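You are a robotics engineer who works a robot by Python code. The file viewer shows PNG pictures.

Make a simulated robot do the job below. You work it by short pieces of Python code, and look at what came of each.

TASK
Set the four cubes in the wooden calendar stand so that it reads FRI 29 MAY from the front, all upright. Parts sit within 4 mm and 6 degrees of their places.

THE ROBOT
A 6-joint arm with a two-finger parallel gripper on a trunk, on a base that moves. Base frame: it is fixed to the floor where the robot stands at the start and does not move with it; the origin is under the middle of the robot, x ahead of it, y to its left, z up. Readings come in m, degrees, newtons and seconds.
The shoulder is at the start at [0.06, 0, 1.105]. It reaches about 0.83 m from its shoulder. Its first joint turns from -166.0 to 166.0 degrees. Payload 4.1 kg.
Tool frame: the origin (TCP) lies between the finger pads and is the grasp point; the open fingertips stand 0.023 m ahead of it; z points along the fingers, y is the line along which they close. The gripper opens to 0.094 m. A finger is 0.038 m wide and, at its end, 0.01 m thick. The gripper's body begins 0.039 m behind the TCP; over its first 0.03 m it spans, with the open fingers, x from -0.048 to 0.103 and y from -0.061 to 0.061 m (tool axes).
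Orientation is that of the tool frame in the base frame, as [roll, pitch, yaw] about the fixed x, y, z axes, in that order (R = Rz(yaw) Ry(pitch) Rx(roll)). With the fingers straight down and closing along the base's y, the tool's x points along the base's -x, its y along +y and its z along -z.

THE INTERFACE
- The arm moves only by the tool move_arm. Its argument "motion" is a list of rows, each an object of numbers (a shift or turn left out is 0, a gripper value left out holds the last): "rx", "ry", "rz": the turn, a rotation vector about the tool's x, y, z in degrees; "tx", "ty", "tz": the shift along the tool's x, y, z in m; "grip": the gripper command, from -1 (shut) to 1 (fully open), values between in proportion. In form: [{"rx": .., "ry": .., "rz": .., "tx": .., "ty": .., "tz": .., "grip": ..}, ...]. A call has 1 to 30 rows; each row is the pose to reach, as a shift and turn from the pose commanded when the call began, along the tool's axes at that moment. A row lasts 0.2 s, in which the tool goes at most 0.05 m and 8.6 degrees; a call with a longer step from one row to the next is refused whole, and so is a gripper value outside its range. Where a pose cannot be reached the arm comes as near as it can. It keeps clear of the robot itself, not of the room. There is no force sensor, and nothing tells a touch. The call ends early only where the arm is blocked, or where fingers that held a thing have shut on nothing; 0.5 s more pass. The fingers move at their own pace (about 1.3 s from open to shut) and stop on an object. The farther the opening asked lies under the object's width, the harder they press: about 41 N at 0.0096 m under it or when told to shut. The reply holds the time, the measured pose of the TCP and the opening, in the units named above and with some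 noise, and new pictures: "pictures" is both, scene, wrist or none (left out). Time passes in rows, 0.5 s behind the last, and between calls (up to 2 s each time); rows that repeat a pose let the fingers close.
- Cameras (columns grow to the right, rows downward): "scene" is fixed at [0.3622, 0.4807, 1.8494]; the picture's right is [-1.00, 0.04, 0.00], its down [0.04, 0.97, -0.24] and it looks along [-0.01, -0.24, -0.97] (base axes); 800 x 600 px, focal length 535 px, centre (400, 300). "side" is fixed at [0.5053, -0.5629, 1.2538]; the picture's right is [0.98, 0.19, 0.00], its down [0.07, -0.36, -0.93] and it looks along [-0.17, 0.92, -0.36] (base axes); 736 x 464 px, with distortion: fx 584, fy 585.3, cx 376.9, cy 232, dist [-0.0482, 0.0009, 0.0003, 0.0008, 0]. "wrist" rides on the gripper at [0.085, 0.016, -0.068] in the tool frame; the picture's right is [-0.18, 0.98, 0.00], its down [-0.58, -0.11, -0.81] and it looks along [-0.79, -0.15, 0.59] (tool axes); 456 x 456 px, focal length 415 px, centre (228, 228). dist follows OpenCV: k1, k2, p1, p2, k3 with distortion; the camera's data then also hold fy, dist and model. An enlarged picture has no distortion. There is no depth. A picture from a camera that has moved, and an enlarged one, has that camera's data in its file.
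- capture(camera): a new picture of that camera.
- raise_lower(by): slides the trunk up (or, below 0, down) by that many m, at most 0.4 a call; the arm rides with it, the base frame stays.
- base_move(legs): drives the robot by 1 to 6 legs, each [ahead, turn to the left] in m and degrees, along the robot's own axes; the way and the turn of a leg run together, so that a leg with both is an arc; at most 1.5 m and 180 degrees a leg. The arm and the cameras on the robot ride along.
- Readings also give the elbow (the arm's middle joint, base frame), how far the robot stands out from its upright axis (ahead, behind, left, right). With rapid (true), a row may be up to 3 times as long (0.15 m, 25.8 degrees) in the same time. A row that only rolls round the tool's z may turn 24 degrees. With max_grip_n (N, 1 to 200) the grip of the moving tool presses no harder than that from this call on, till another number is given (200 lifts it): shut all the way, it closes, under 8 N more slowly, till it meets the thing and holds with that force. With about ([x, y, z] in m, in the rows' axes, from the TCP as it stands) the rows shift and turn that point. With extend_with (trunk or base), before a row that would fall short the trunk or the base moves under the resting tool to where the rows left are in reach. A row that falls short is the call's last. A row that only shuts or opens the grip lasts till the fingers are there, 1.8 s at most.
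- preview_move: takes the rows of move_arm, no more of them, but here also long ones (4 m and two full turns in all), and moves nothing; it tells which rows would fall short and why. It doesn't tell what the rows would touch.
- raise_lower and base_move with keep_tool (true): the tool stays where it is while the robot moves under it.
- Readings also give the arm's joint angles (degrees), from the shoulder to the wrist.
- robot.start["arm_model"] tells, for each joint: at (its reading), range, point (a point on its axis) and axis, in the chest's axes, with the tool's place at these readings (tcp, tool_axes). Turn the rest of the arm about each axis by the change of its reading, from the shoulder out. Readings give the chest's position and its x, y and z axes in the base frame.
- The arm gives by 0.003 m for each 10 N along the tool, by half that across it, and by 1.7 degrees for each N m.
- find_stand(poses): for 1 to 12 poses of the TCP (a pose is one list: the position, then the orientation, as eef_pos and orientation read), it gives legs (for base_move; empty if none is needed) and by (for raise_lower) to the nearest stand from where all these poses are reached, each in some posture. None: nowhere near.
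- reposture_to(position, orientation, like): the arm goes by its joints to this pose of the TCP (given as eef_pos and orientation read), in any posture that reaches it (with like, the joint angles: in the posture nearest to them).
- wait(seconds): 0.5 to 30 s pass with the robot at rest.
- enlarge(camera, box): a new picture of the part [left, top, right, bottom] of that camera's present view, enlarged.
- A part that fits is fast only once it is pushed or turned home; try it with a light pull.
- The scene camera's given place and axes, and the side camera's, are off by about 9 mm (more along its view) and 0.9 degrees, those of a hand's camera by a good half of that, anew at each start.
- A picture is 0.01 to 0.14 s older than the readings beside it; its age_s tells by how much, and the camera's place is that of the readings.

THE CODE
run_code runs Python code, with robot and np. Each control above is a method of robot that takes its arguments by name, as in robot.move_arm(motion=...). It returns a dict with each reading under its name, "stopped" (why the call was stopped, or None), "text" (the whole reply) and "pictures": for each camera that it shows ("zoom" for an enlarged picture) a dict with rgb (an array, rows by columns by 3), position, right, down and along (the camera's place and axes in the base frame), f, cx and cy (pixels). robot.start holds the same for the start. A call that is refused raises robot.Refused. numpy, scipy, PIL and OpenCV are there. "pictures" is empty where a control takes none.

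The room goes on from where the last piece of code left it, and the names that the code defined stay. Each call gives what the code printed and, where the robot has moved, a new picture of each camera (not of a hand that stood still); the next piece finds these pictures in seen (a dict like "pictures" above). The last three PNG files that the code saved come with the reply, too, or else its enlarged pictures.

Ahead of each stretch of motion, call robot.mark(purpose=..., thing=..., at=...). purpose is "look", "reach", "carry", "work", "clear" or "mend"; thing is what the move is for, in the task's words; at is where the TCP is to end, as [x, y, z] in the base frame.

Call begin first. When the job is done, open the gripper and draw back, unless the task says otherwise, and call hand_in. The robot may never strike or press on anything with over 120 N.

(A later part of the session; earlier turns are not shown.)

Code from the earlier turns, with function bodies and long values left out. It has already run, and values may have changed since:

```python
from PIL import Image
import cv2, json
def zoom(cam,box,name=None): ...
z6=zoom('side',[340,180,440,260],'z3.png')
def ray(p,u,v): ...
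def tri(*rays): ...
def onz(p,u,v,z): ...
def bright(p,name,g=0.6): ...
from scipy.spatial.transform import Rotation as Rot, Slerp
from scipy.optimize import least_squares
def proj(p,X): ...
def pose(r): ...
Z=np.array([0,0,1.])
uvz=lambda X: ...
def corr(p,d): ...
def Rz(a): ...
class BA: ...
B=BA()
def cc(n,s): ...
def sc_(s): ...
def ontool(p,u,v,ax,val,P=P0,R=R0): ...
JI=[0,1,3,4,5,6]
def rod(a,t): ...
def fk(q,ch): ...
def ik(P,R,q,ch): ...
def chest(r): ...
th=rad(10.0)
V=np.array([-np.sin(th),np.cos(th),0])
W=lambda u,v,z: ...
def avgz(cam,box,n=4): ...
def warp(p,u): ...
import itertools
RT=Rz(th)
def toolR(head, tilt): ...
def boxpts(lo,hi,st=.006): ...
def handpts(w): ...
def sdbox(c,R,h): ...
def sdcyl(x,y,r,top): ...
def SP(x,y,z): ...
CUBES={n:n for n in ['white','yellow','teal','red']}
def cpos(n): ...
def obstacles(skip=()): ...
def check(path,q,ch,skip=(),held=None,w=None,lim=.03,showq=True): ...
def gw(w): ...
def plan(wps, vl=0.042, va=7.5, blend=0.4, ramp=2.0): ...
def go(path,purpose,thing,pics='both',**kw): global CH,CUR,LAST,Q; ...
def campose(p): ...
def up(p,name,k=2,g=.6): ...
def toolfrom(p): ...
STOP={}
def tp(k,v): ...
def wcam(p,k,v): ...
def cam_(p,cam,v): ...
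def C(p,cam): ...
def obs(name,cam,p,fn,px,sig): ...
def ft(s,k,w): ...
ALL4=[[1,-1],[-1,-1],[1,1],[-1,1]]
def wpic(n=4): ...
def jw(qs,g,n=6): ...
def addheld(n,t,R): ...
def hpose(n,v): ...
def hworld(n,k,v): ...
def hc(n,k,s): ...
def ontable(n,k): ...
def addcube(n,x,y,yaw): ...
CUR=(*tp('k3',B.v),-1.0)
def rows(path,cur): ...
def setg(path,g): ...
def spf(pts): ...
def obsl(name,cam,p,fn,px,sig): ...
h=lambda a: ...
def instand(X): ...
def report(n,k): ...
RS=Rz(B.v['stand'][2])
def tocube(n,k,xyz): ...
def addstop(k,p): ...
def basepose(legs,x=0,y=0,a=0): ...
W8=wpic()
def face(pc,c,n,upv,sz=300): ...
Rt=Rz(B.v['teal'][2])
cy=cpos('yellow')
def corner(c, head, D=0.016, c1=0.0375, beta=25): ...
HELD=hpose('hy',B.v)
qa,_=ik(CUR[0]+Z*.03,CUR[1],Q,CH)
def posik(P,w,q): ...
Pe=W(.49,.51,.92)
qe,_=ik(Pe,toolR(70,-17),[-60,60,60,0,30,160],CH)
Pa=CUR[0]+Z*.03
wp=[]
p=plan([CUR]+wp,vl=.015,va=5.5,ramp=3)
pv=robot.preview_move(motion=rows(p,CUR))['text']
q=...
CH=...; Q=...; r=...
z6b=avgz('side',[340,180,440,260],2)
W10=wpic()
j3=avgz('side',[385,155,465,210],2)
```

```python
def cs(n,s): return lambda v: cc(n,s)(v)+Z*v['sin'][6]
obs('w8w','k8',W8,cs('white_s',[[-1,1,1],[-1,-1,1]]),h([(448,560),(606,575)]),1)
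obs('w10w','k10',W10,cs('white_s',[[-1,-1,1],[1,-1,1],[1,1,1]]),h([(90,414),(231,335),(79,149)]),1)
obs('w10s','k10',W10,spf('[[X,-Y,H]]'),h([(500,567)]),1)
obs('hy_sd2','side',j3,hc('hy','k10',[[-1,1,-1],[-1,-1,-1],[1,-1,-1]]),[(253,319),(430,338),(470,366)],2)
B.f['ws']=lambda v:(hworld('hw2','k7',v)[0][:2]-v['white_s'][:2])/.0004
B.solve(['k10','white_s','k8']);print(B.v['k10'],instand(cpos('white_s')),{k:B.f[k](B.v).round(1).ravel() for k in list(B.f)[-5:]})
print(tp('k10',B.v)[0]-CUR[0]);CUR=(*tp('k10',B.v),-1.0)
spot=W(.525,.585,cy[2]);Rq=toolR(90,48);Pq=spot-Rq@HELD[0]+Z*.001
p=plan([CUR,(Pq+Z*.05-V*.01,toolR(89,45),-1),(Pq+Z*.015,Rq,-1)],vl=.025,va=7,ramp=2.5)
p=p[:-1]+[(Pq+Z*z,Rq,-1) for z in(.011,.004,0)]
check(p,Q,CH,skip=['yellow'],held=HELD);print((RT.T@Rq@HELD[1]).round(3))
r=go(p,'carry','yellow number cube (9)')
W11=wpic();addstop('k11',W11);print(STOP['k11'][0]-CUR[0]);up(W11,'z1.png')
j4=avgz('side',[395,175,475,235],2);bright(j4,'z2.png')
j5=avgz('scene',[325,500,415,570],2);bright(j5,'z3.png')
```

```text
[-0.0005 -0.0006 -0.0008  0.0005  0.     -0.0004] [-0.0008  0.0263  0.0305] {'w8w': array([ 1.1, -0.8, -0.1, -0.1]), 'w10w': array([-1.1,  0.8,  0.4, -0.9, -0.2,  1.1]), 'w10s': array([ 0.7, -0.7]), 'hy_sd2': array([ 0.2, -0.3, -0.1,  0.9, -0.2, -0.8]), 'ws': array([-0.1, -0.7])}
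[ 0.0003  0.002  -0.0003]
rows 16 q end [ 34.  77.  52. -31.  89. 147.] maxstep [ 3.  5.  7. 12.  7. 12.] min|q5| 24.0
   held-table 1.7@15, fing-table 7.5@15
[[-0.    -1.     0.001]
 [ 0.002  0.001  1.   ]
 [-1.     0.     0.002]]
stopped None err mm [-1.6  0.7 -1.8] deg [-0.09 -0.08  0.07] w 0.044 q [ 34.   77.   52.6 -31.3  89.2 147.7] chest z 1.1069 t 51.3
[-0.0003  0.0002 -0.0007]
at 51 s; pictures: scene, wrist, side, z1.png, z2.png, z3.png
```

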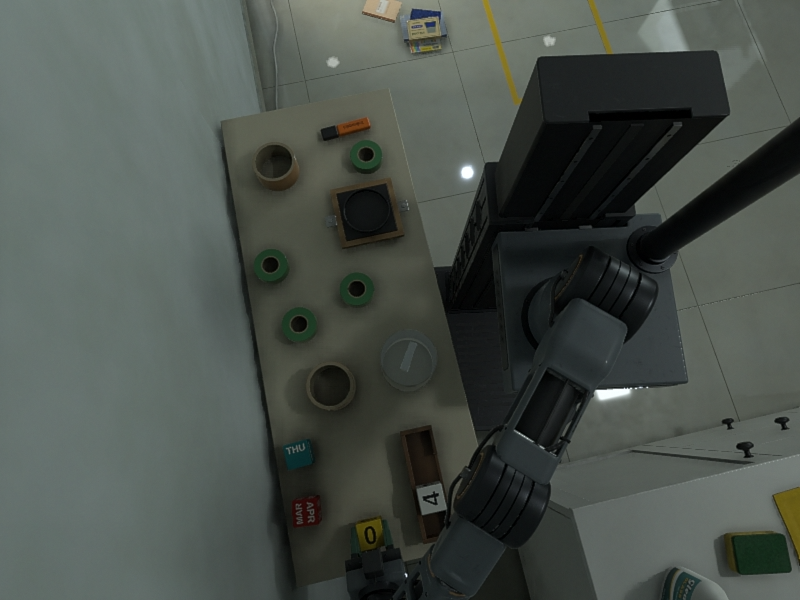

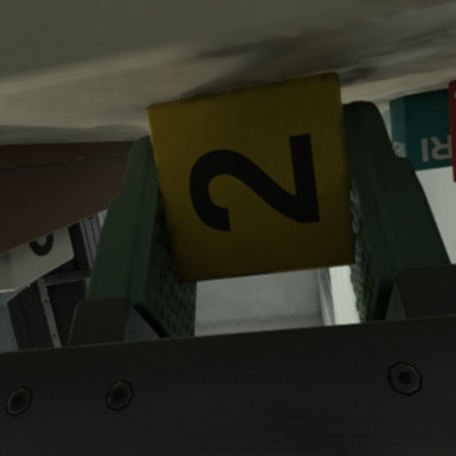

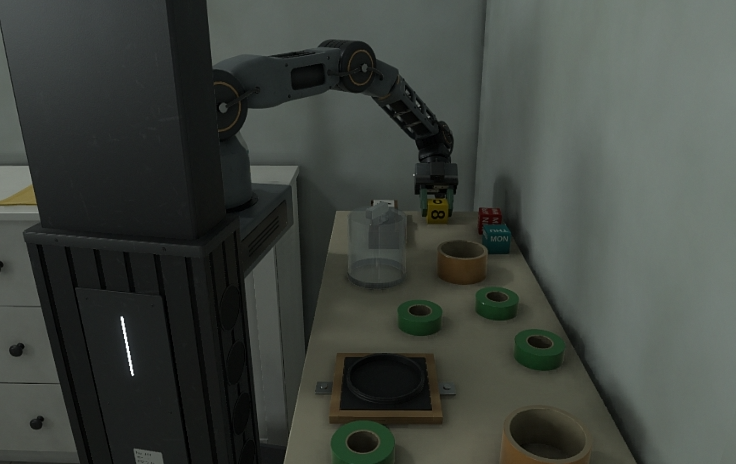

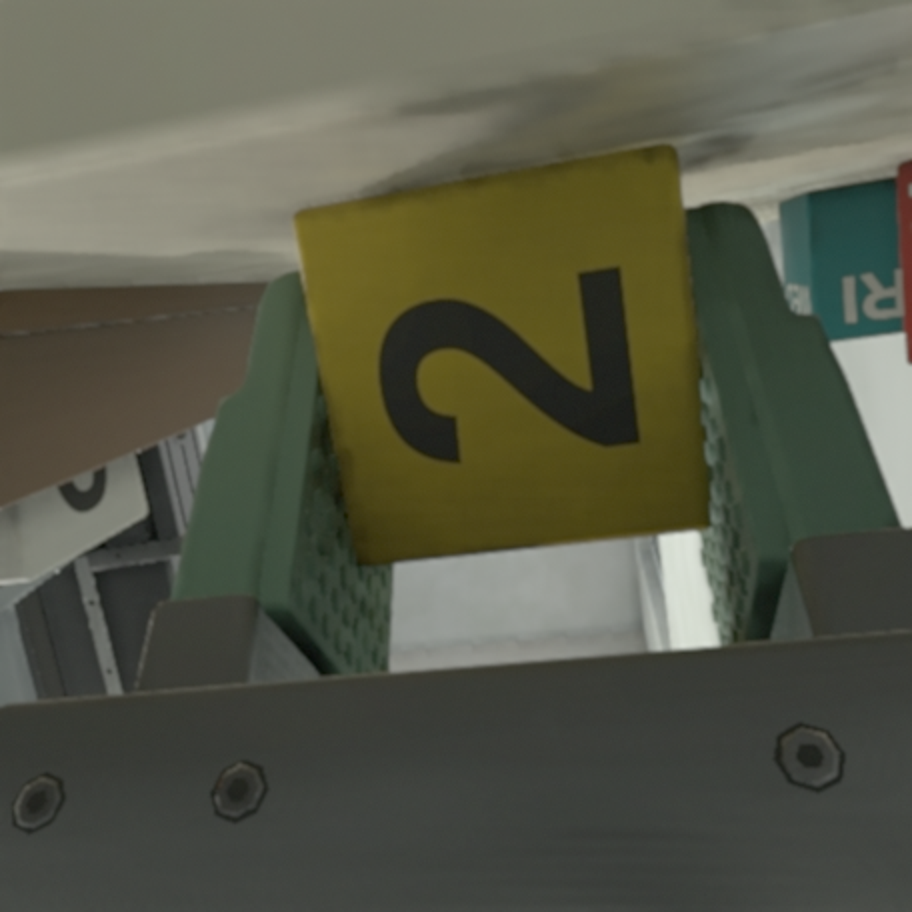

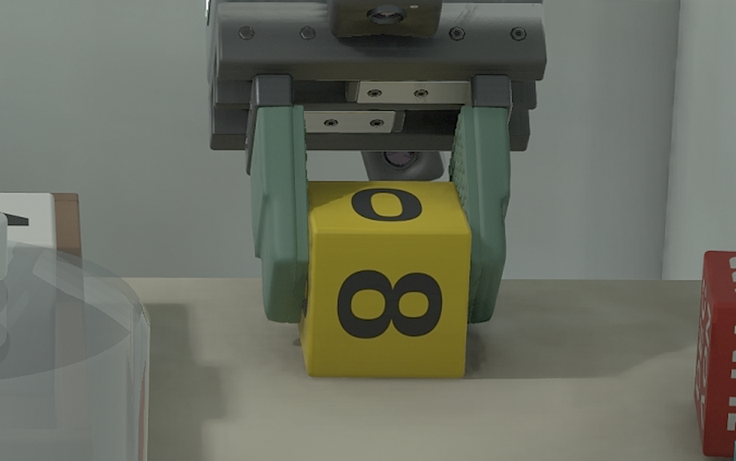

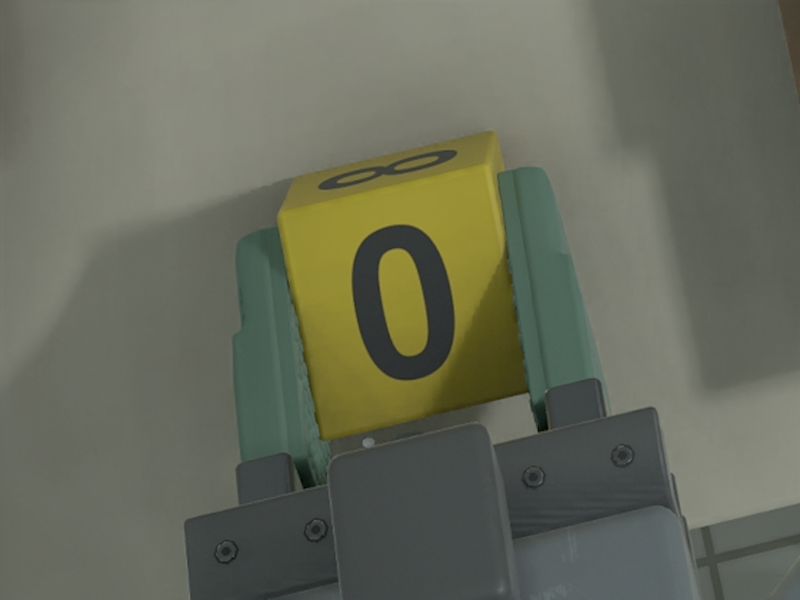

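```python
obs('hy_sd3','side',j4,hc('hy','k11',[[-1,1,-1],[-1,-1,-1],[1,-1,-1],[1,1,-1]]),[(314,233),(472,234),(465,379),(308,377)],2)
obs('hy_sc3','scene',j5,hc('hy','k11',[[-1,1,-1],[-1,-1,-1],[1,-1,-1],[1,1,-1],[-1,-1,1],[-1,1,1]]),[(487,164),(277,211),(294,177),(495,130),(321,442),(529,392)],2)
obs('w11t','k11',W11,cc('teal',[[-1,1,-1],[-1,-1,-1]]),h([(806,193),(778,202)]),1)
B.solve(['k11']);print(B.v['k11'],{k:B.f[k](B.v).round(1).ravel() for k in list(B.f)[-3:]})
c,R=hworld('hy','k11',B.v);print(uvz(c),c[2]-B.v['zt']-.0225,tp('k11',B.v)[0]-CUR[0])
addcube('yellow2',c[0],c[1],10);CUBES['yellow']='yellow2';cy2=cpos('yellow2')
t1=avgz('wrist',[356,70,456,190],2);Image.fromarray(face(C(t1,'k11'),cpos('teal'),Rt[:,1],Z)).save('z3.png')
g=gw(.064)
Pc,Rc=corner(cy2,90,c1=.038)
p=setg(plan([CUR,(cy2+Z*.022-V*.006,toolR(90,0),g),(Pc+Z*.008+V*.003,toolR(90,-58),g),(Pc,Rc,g)],vl=.007,va=8,ramp=2.5),g)
check(p,Q,CH)
r=go([(CUR[0],CUR[1],g)]+p,'reach','yellow number cube (9)')
W12=wpic();addstop('k12',W12);print(STOP['k12'][0]-CUR[0]);up(W12,'z1.png')
j6=avgz('scene',[325,490,415,560],2);bright(j6,'z2.png')
```

```text
[ 0.0005 -0.0001  0.0003  0.0005 -0.0004  0.0004] {'hy_sd3': array([ 0.4, -0.9, -0. , -1. , -0.2, -0.2,  0.7,  0.4]), 'hy_sc3': array([ 0.4, -0. ,  0. ,  1.4, -0.6, -0. , -0.4, -0.3, -0.5, -0.4,  1.9,
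       -0.9]), 'w11t': array([ 0.5,  0.2, -0.4,  1.1])}
[0.5246 0.5853 0.823 ] [-0.0002] [-0.0005  0.0002 -0.0013]
rows 17 q end [ 68.  63. 101.  94.  63.  18.] maxstep [ 3.  5.  7. 20.  9. 21.] min|q5| 28.0
   fing-table 4.3@16, box-table 6.8@16, fing-yellow 9.1@0, body-table 22.3@16, body-yellow 24.3@1, wrist-tape 25.1@16
stopped None err mm [ 0.2 -0.2 -1.4] deg [-0.33 -0.41 -0.22] w 0.0642 q [ 67.7  62.2 101.5  94.5  62.2  17.7] chest z 1.1068 t 55.6
[ 0.0001 -0.0001  0.0005]
at 56 s; pictures: scene, wrist, side, z3.png, z1.png, z2.png
```

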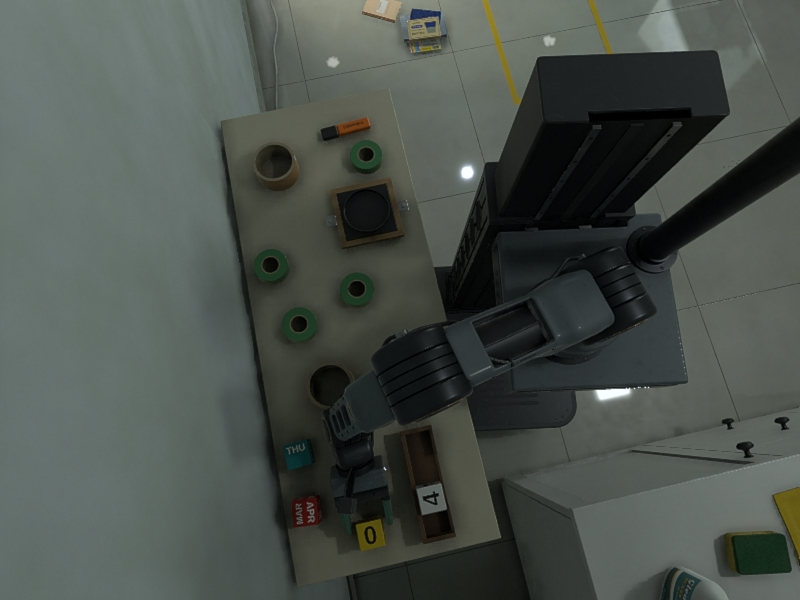

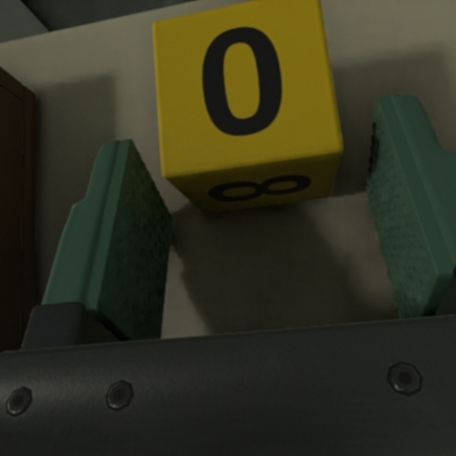

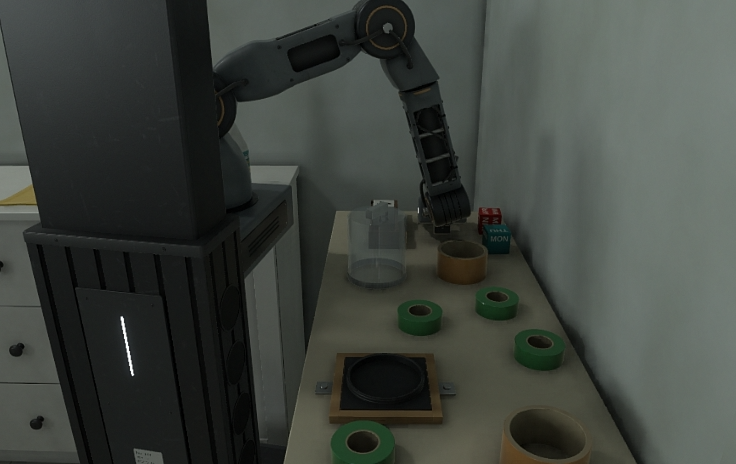

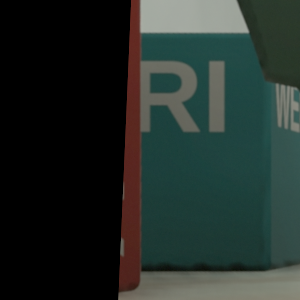

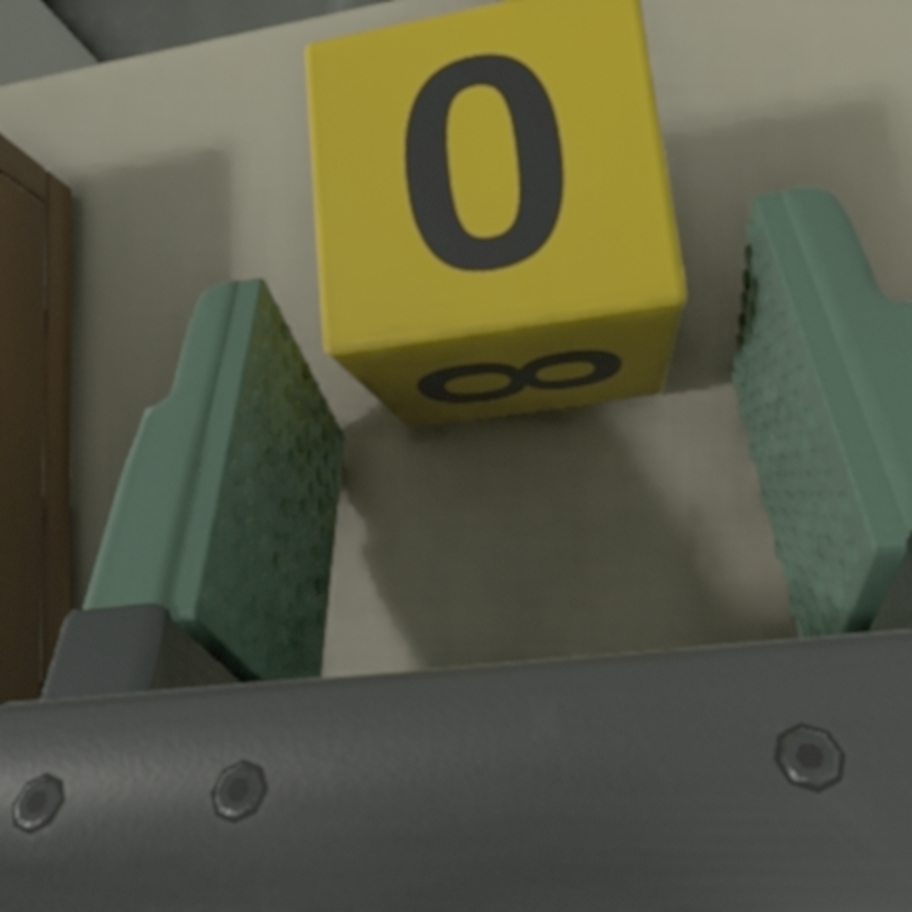

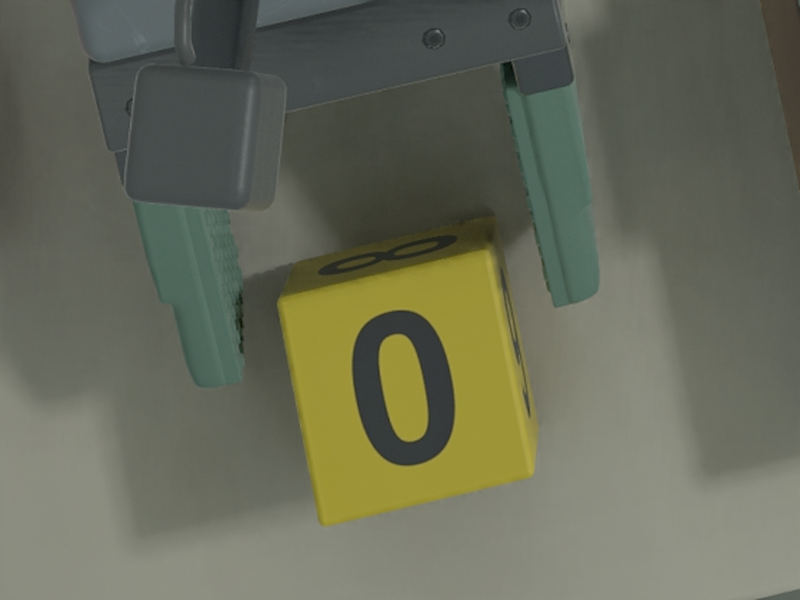

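```python
obs('y2_sc','scene',j6,cc('yellow2',[[-1,-1,1],[1,-1,1],[1,-1,-1],[-1,-1,-1],[1,1,1],[-1,1,1]]),[(487,250),(277,297),(293,263),(495,216),(321,528),(534,477)],2)
obs('y2_w','k12',W12,cc('yellow2',[[-1,1,1],[-1,-1,1],[1,-1,1],[1,-1,-1],[-1,-1,-1]]),h([(305,44),(325,355),(687,298),(662,394),(410,428)]),1)
obs('f12_sc','scene',j6,ft([[1,-1],[1,1]],'k12',.064),[(555,307),(242,382)],2)
obs('f12_w','k12',W12,ft(ALL4,'k12',.064),h([(262,279),(345,433),(756,196),(733,374)]),1.5)
B.solve(['k12','yellow2']);print(B.v['k12'],B.v['yellow2'],{k:B.f[k](B.v).round(1).ravel() for k in list(B.f)[-4:]})
def tiprep(k,n):
    P,R=tp(k,B.v);X=(np.array([[.019,0,.023],[-.019,0,.023]])@R.T+P-cpos(n))@Rz(B.v[n][2]);print('tips (lat, depth, height) mm',((X+[0,.0225,.0225])*1000).round(1).tolist(),'err',P-CUR[0])
tiprep('k12','yellow2')
```

```text
[-0.0002  0.     -0.0003  0.      0.      0.0002] [0.4148 0.6675 0.1772] {'y2_sc': array([ 0.5, -0.1,  0.1,  1.5,  0.1,  0.1, -0.1, -0.5, -0.1, -0.3, -0.2,
       -0.5]), 'y2_w': array([ 0.1, -0.1,  0.5, -0.5,  0. ,  0.6,  0.3, -0.1, -1. ,  0.1]), 'f12_sc': array([-0.5,  0.6,  0.2, -0.4]), 'f12_w': array([ 0.8, -0.6,  0. ,  0.3, -1.1,  0.1,  0.4,  3. ])}
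tips (lat, depth, height) mm [[0.2, 15.6, 38.2], [0.3, -0.7, 3.9]] err [ 0.0001 -0.0005  0.0004]
at 56 s; pictures: none, as the robot has not moved
```

```python
r=go([(CUR[0],CUR[1],-1)],'reach','yellow number cube (9)',pics='wrist')
W13=wpic();addstop('k13',W13);up(W13,'z1.png')
j7=avgz('scene',[325,490,415,560],2);bright(j7,'z2.png')
```

```text
stopped None err mm [ 0.3 -0.2 -1.5] deg [-0.2   0.01 -0.01] w 0.0438 q [ 67.8  62.4 101.3  94.3  62.4  18.1] chest z 1.1068 t 56.8
at 57 s; pictures: scene, wrist, side, z1.png, z2.png
```

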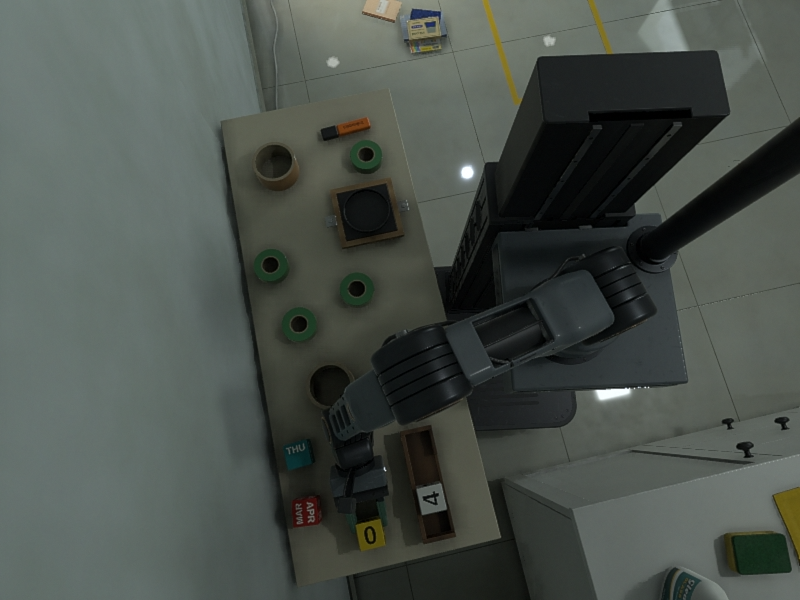

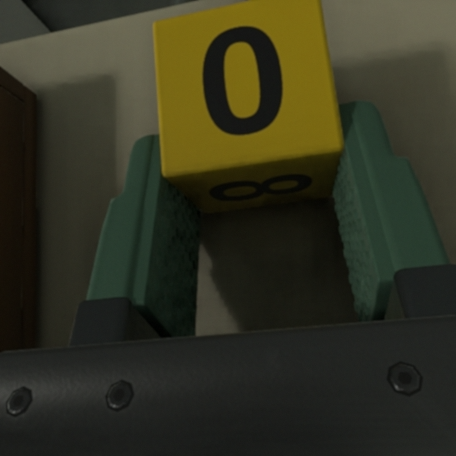

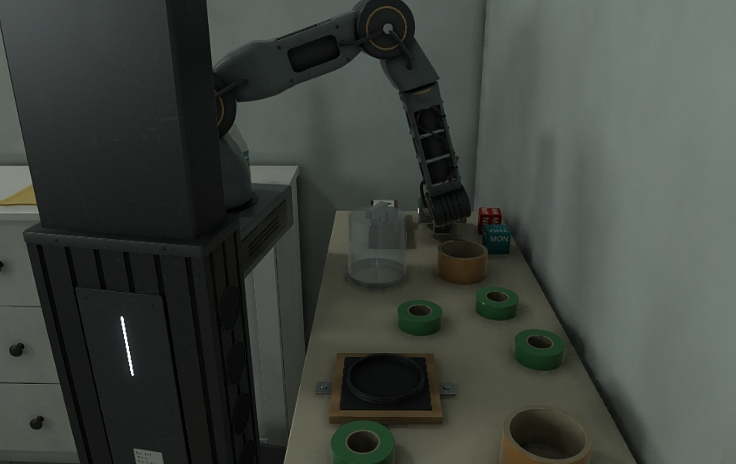

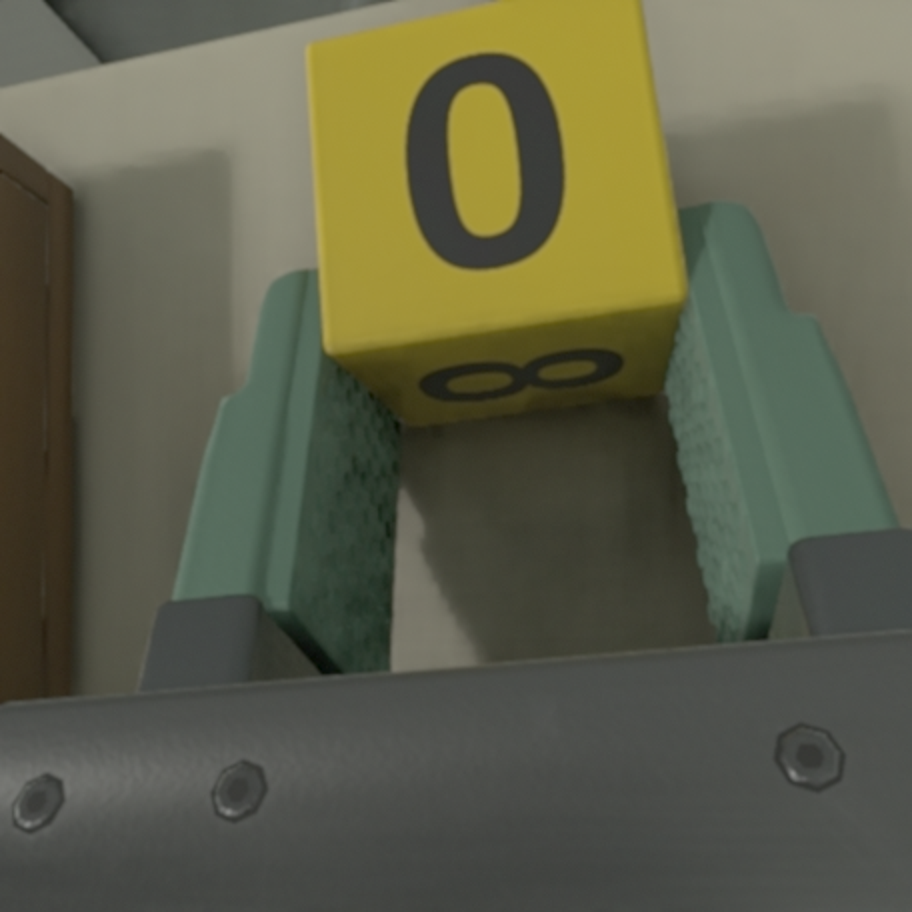

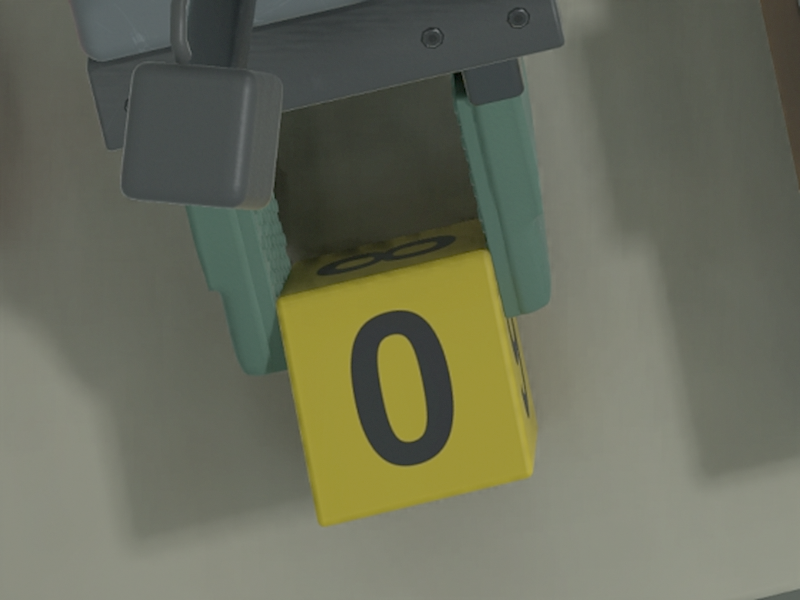

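```python
Pk,Rk=tp('k13',B.v);addheld('hy2',Rk.T@(cpos('yellow2')-Pk),Rc.T@RT);ontable('hy2','k13')
obs('hy2_sc','scene',j7,hc('hy2','k13',[[-1,-1,1],[1,-1,1],[1,1,1],[-1,1,1]]),[(486,250),(276,297),(320,528),(533,477)],2)
obs('hy2_w','k13',W13,hc('hy2','k13',[[-1,1,1],[-1,-1,1],[1,-1,1],[1,-1,-1],[-1,-1,-1]]),h([(306,44),(326,355),(688,297),(664,393),(411,427)]),1)
B.solve(['hy2','k13']);print(B.v['hy2'],tp('k13',B.v)[0]-CUR[0]);HELD=hpose('hy2',B.v)
hs=np.degrees(B.v['stand'][2]-th)
def hp(c,R): return (c-R@HELD[0],R,-1)
def cubeplan(wps,**kw):
    pp=plan([(CUR[0]+CUR[1]@HELD[0],CUR[1],-1)]+[(c,R,-1) for c,R in wps],**kw)
    return [hp(c,R) for c,R,g in pp]
Ri=toolR(hs+90,25-np.degrees(-B.v['hy2'][4]));M=RS.T@Ri@HELD[1];print(Rot.from_matrix(M@M.round().T).as_rotvec(degrees=True))
c0=CUR[0]+CUR[1]@HELD[0]
p=cubeplan([(c0+Z*.025,CUR[1]),(W(.49,.505,.885),toolR(90,5)),(SP(.01,-.0225,.093),Ri),(SP(-.0015,-.0225,.084),Ri)],vl=.018,va=7,ramp=3.5)
check(p,Q,CH,skip=['yellow'],held=HELD)
r=go(p,'carry','yellow number cube (9)')
W14=wpic();addstop('k14',W14);print(STOP['k14'][0]-CUR[0]);report('hy2','k14');up(W14,'z1.png',g=.55)
j8=avgz('scene',[380,420,500,510],2);bright(j8,'z2.png')
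j9=avgz('side',[335,165,435,230],2);bright(j9,'z3.png')
```

```text
[ 0.0078 -0.0001  0.036   0.0016  0.003  -0.0017] [ 0.0002 -0.0005  0.0002]
[-0.      0.1256  0.0556]
rows 20 q end [ 36.  33. 115. -23.  52. 151.] maxstep [ 3.  4.  2. 15.  7. 16.] min|q5| 30.0
   held-table 3.1@0, fing-table 6.9@0, held-white 9.3@19, box-table 9.4@0, body-table 24.9@0, held-s_back 26.1@14, wrist-tape 26.8@0
stopped None err mm [-0.8 -0.3 -0.6] deg [-0.03 -0.   -0.06] w 0.0438 q [ 36.1  33.2 115.1 -22.7  52.2 151.6] chest z 1.1068 t 61.3
[ 0.0001 -0.0011  0.    ]
cube in stand mm [ -1.7  -23.6   83.96] rot [ 0.02  0.11 -0.04]
at 61 s; pictures: scene, wrist, side, z1.png, z2.png, z3.png
```

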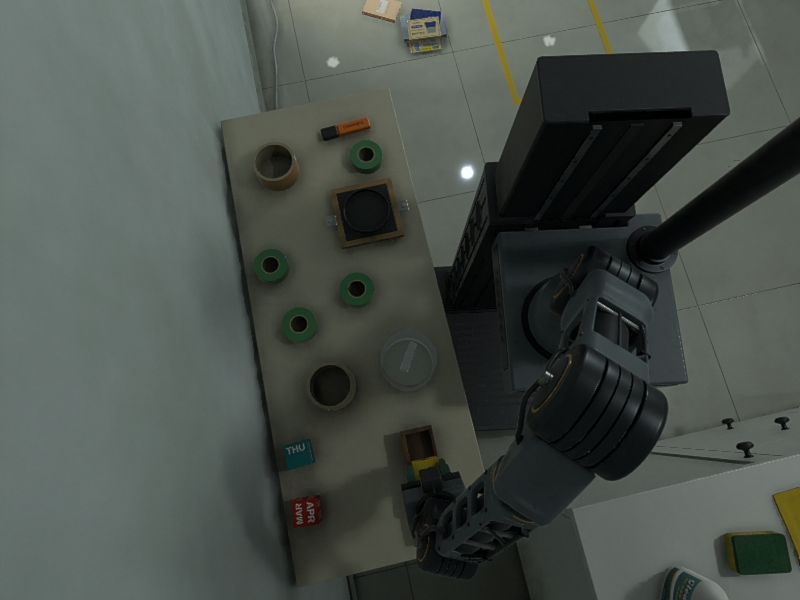

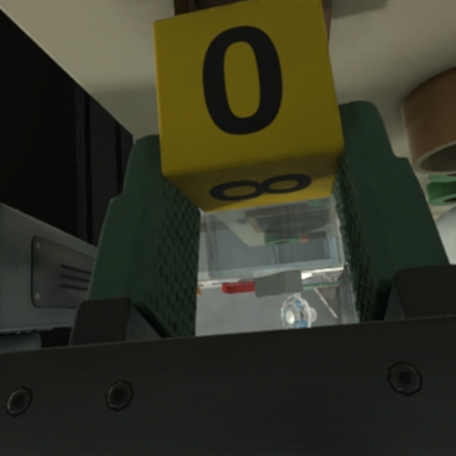

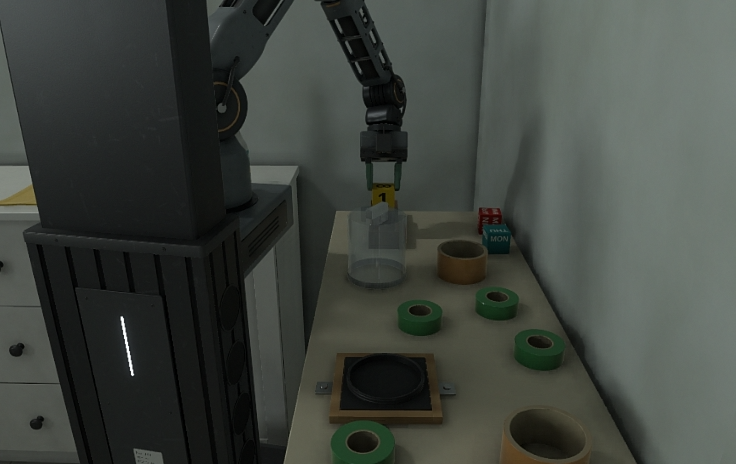

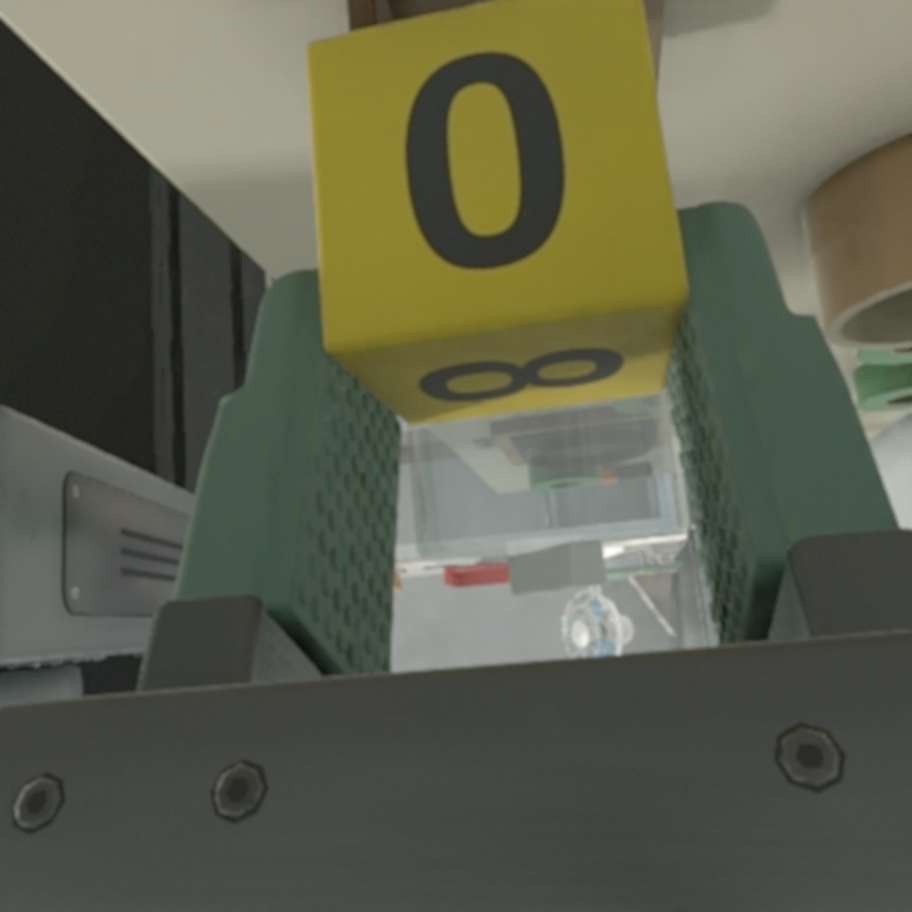

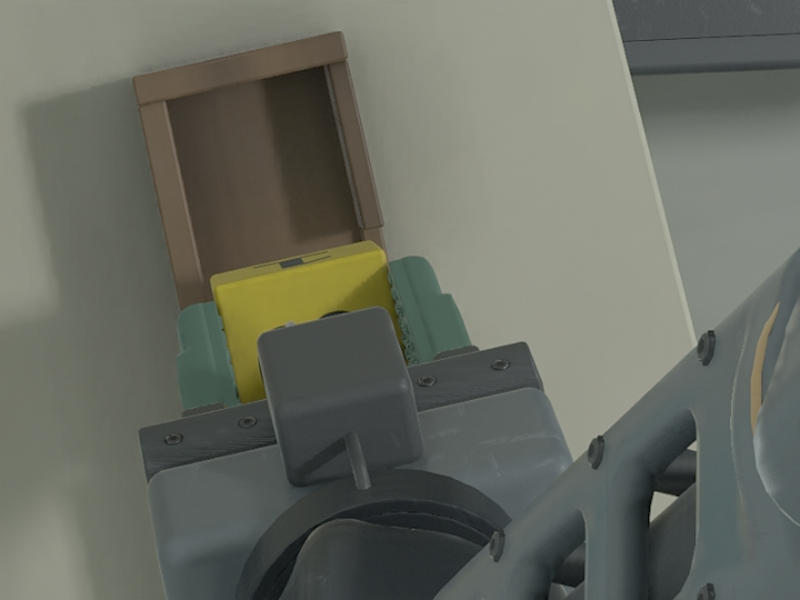

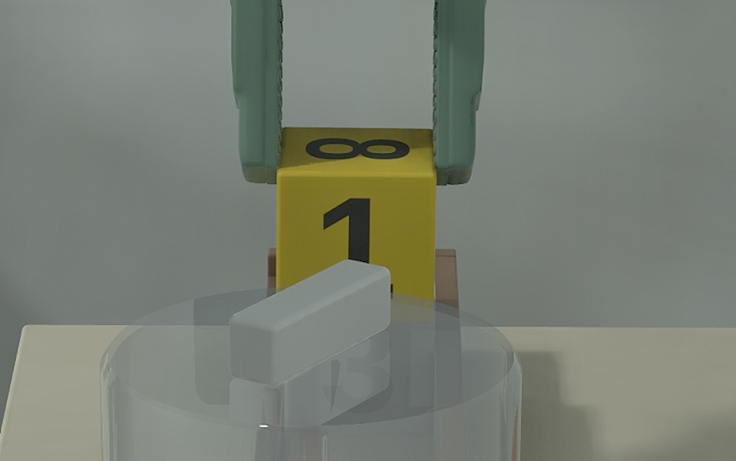

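```python
from scipy.spatial import ConvexHull
from scipy.ndimage import map_coordinates
SG=np.array(list(itertools.product([-1,1],repeat=3)))
def hull(pc,c,R,rb=.0012):
    px=proj(pc,SG*(.02265-rb)@R.T+c);eq=ConvexHull(px);return px,eq,rb*pc['f']/((c-pc['position'])@pc['along'])
def score(rgb,col):
    a=cv2.GaussianBlur(rgb.astype(np.float32),(0,0),.8);r,g,b=a[...,0],a[...,1],a[...,2];s=r+g+b+6
    return {'yellow':((r+g)/2-b-1.5*abs(r-1.12*g))/s,'red':(r-1.4*g)/s,'teal':(b-r)/s}[col]
def silh(name,cam,p,posef,col,rng=.003,thr=.15,show=None):
    pc=C(p,cam);c,R=posef(B.v);px,H,off=hull(pc,c,R);sc=score(p['rgb'],col);mm=off/.0012;pts=[]
    t=np.arange(-rng*mm,rng*mm,.25)
    for (i,j),e in zip(H.simplices,H.equations):
        L=np.linalg.norm(px[i]-px[j])
        for f in np.linspace(.08,.92,max(2,int(L/mm/.003))):
            q=px[i]+(px[j]-px[i])*f+e[:2]*off;X=q+t[:,None]*e[:2]
            if X.min()<2 or X[:,0].max()>sc.shape[1]-2 or X[:,1].max()>sc.shape[0]-2: continue
            s=map_coordinates(sc,[X[:,1]-.5,X[:,0]-.5],order=1);lo,hi=s[-6:].mean(),s[:6].mean()
            if hi<thr or hi-lo<thr*.9: continue
            k=np.argmax(s<(lo+hi)/2);pts.append(X[k])
    pts=np.array(pts);pp={k:x for k,x in p.items() if k!='rgb'}
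    def f(v):
        _,H,off=hull(cam_(pp,cam,v),*posef(v));return ((pts@H.equations[:,:2].T+H.equations[:,2]).max(1)-off)/mm/.0005
    if len(pts): B.f[name]=f
    if show:
        im=(255*(p['rgb']/255)**.6).astype(np.uint8).copy()
        for q in pts: cv2.circle(im,tuple(int(x) for x in q),2,(255,0,255),-1)
        Image.fromarray(im).save(show)
    return pts
def fitheld(n,k,col,psc,psd,extra=()):
    for it in range(2):
        rng=[.003,.0016][it]
        silh(k+'sc','scene',psc,lambda v:hworld(n,k,v),col,rng,show='z2.png');silh(k+'sd','side',psd,lambda v:hworld(n,k,v),col,rng,show='z3.png')
        B.solve([k,*extra])
    report(n,k);print('err to cmd',(1000*RS.T@(tp(k,B.v)[0]-CUR[0])).round(2),{x:(len(B.f[x](B.v)),(.5*B.f[x](B.v)).mean().round(2),(.5*B.f[x](B.v)).std().round(2)) for x in[k+'sc',k+'sd'] if x in B.f})
fitheld('hy2','k14','yellow',j8,j9)
print(proj(C(j8,'scene'),spf('[[X,-Y,H],[-X,-Y,H],[xb,-ys,H]]')(B.v)))
```

```text
cube in stand mm [ -1.97 -22.32  82.95] rot [ 0.03  0.26 -0.02]
err to cmd [-0.38  0.17 -1.05] {'k14sc': (31, np.float64(-0.43), np.float64(0.42)), 'k14sd': (45, np.float64(-0.09), np.float64(0.22))}
[[131.7594  77.6114]
 [341.7622  30.7584]
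 [165.2183  99.8898]]
at 61 s; pictures: z2.png, z3.png
```

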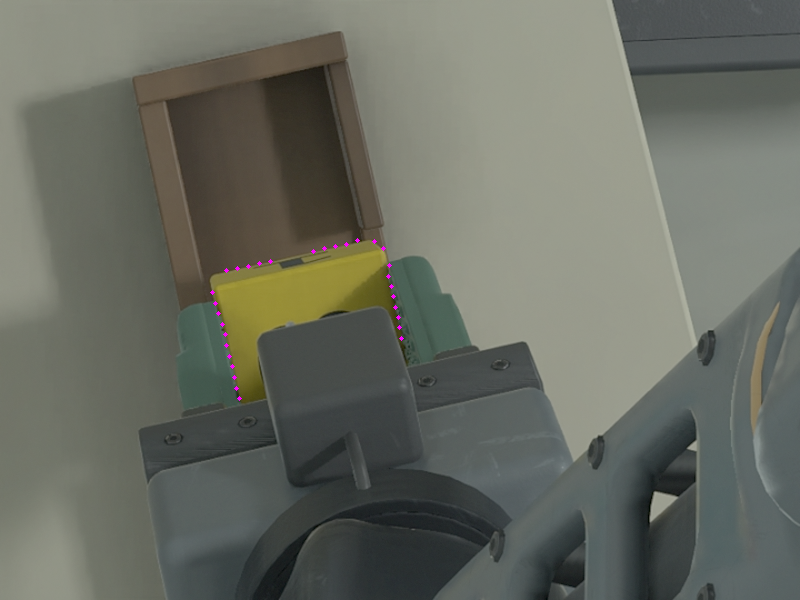

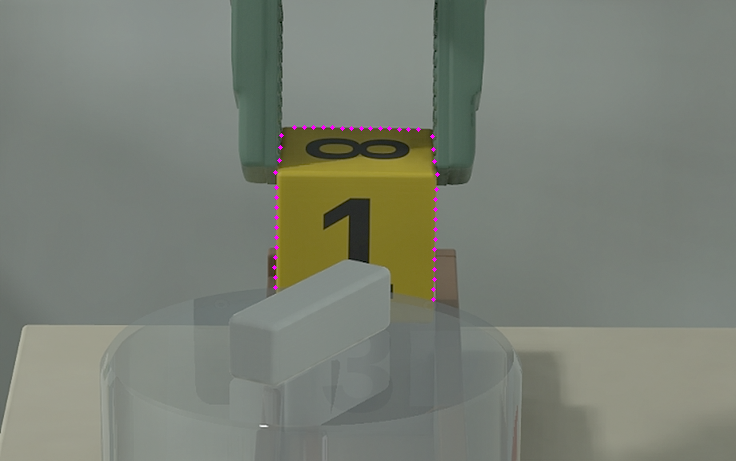

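```python
def look(k,n,col,bsc,bsd=[335,175,435,240]):
    w=wpic(2);addstop(k,w);up(w,'z1.png',g=.55);a=avgz('scene',bsc,2);b=avgz('side',bsd,2);fitheld(n,k,col,a,b);return w,a,b
p=plan([CUR,(tocube('hy2','k14',[-.0018,-.0215,.057]),CUR[1],-1),(tocube('hy2','k14',[-.0012,-.0208,.041]),CUR[1],-1)],vl=.009)
r=go(p,'carry','yellow number cube (9)',pics=None)
W15,j10,j11=look('k15','hy2','yellow',[380,420,500,510])
```

```text
stopped None err mm [ 0.7 -0.4 -1.8] deg [-0.03 -0.   -0.06] w 0.0438 q [ 36.1  39.9 113.6 -24.5  47.4 154.2] chest z 1.1068 t 63.0
cube in stand mm [ -0.9  -20.87  40.19] rot [0.06 0.25 0.05]
err to cmd [-0.09  0.08 -1.86] {'k15sc': (32, np.float64(-0.38), np.float64(0.41)), 'k15sd': (10, np.float64(-0.1), np.float64(0.24))}
at 63 s; pictures: scene, wrist, side, z1.png, z2.png, z3.png
```

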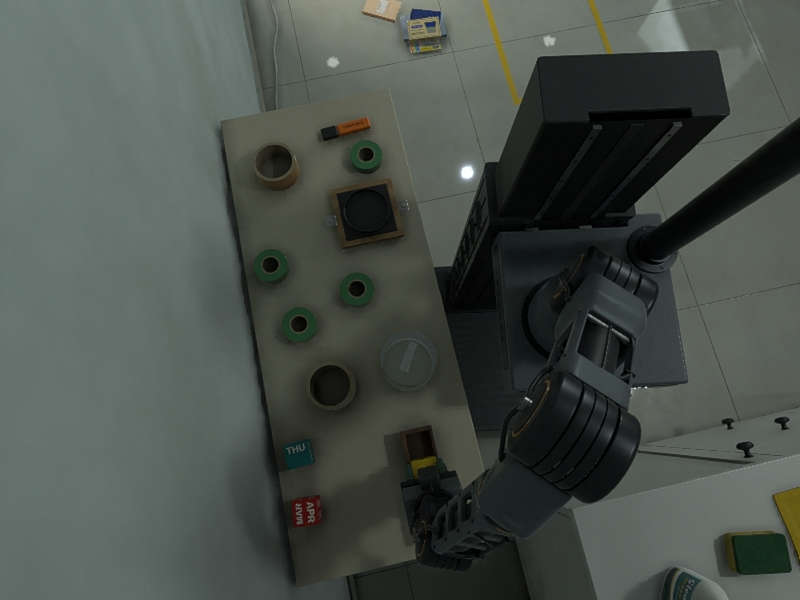

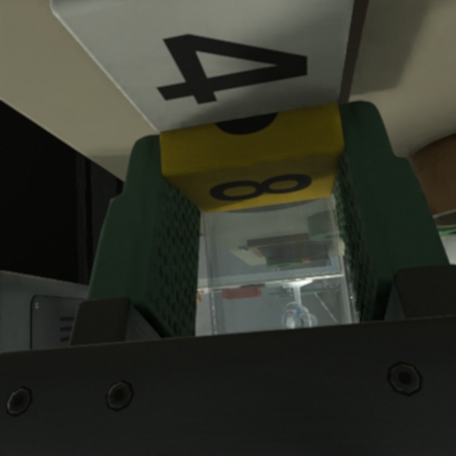

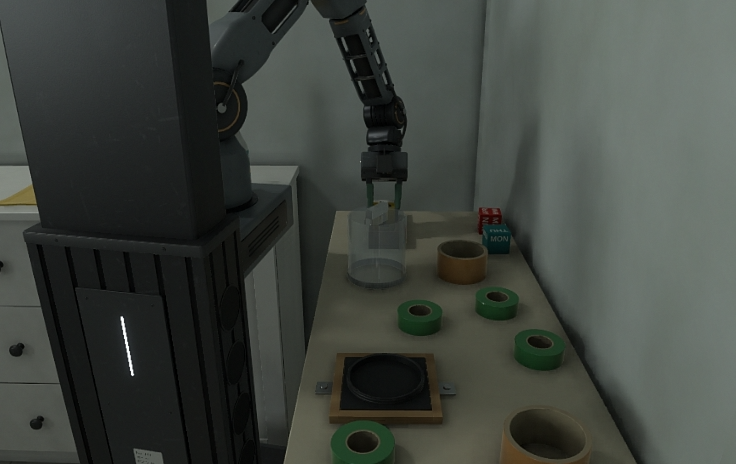

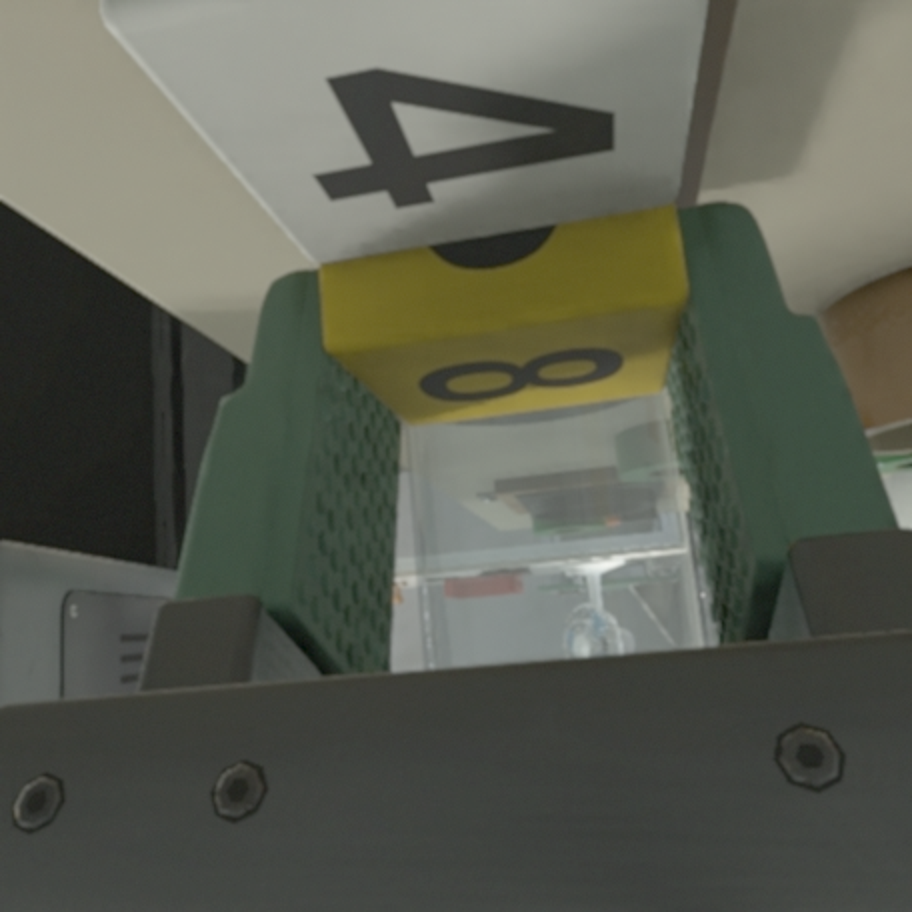

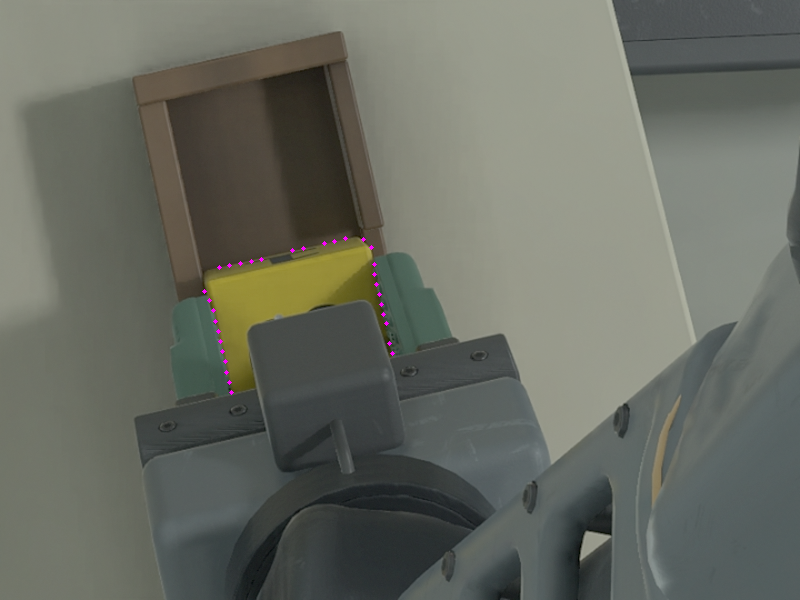

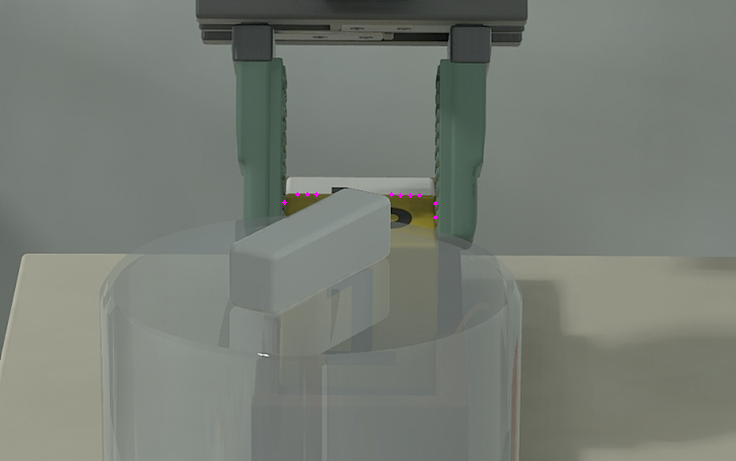

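```python
p=plan([CUR,(tocube('hy2','k15',[-.001,-.0198,.0313]),CUR[1],-1)],vl=.006);check(p,Q,CH,skip=['yellow'],lim=.02)
r=go(p,'carry','yellow number cube (9)',pics=None)
W16,j12,j13=look('k16','hy2','yellow',[380,420,500,510])
```

```text
rows 4 q end [ 36.  41. 113. -25.  47. 155.] maxstep [0. 1. 0. 0. 0. 0.] min|q5| 47.0
   fing-white 1.8@3, fing-s_back 4.9@3
stopped None err mm [-0.2 -0.7 -1.7] deg [-0.03 -0.   -0.06] w 0.0438 q [ 36.   41.3 113.  -24.8  46.6 154.8] chest z 1.1068 t 64.1
cube in stand mm [ -0.81 -19.58  31.8 ] rot [-0.02  0.23  0.06]
err to cmd [ 0.09  0.35 -1.37] {'k16sc': (30, np.float64(-0.32), np.float64(0.41)), 'k16sd': (3, np.float64(-0.07), np.float64(0.06))}
at 64 s; pictures: scene, wrist, side, z1.png, z2.png, z3.png
```

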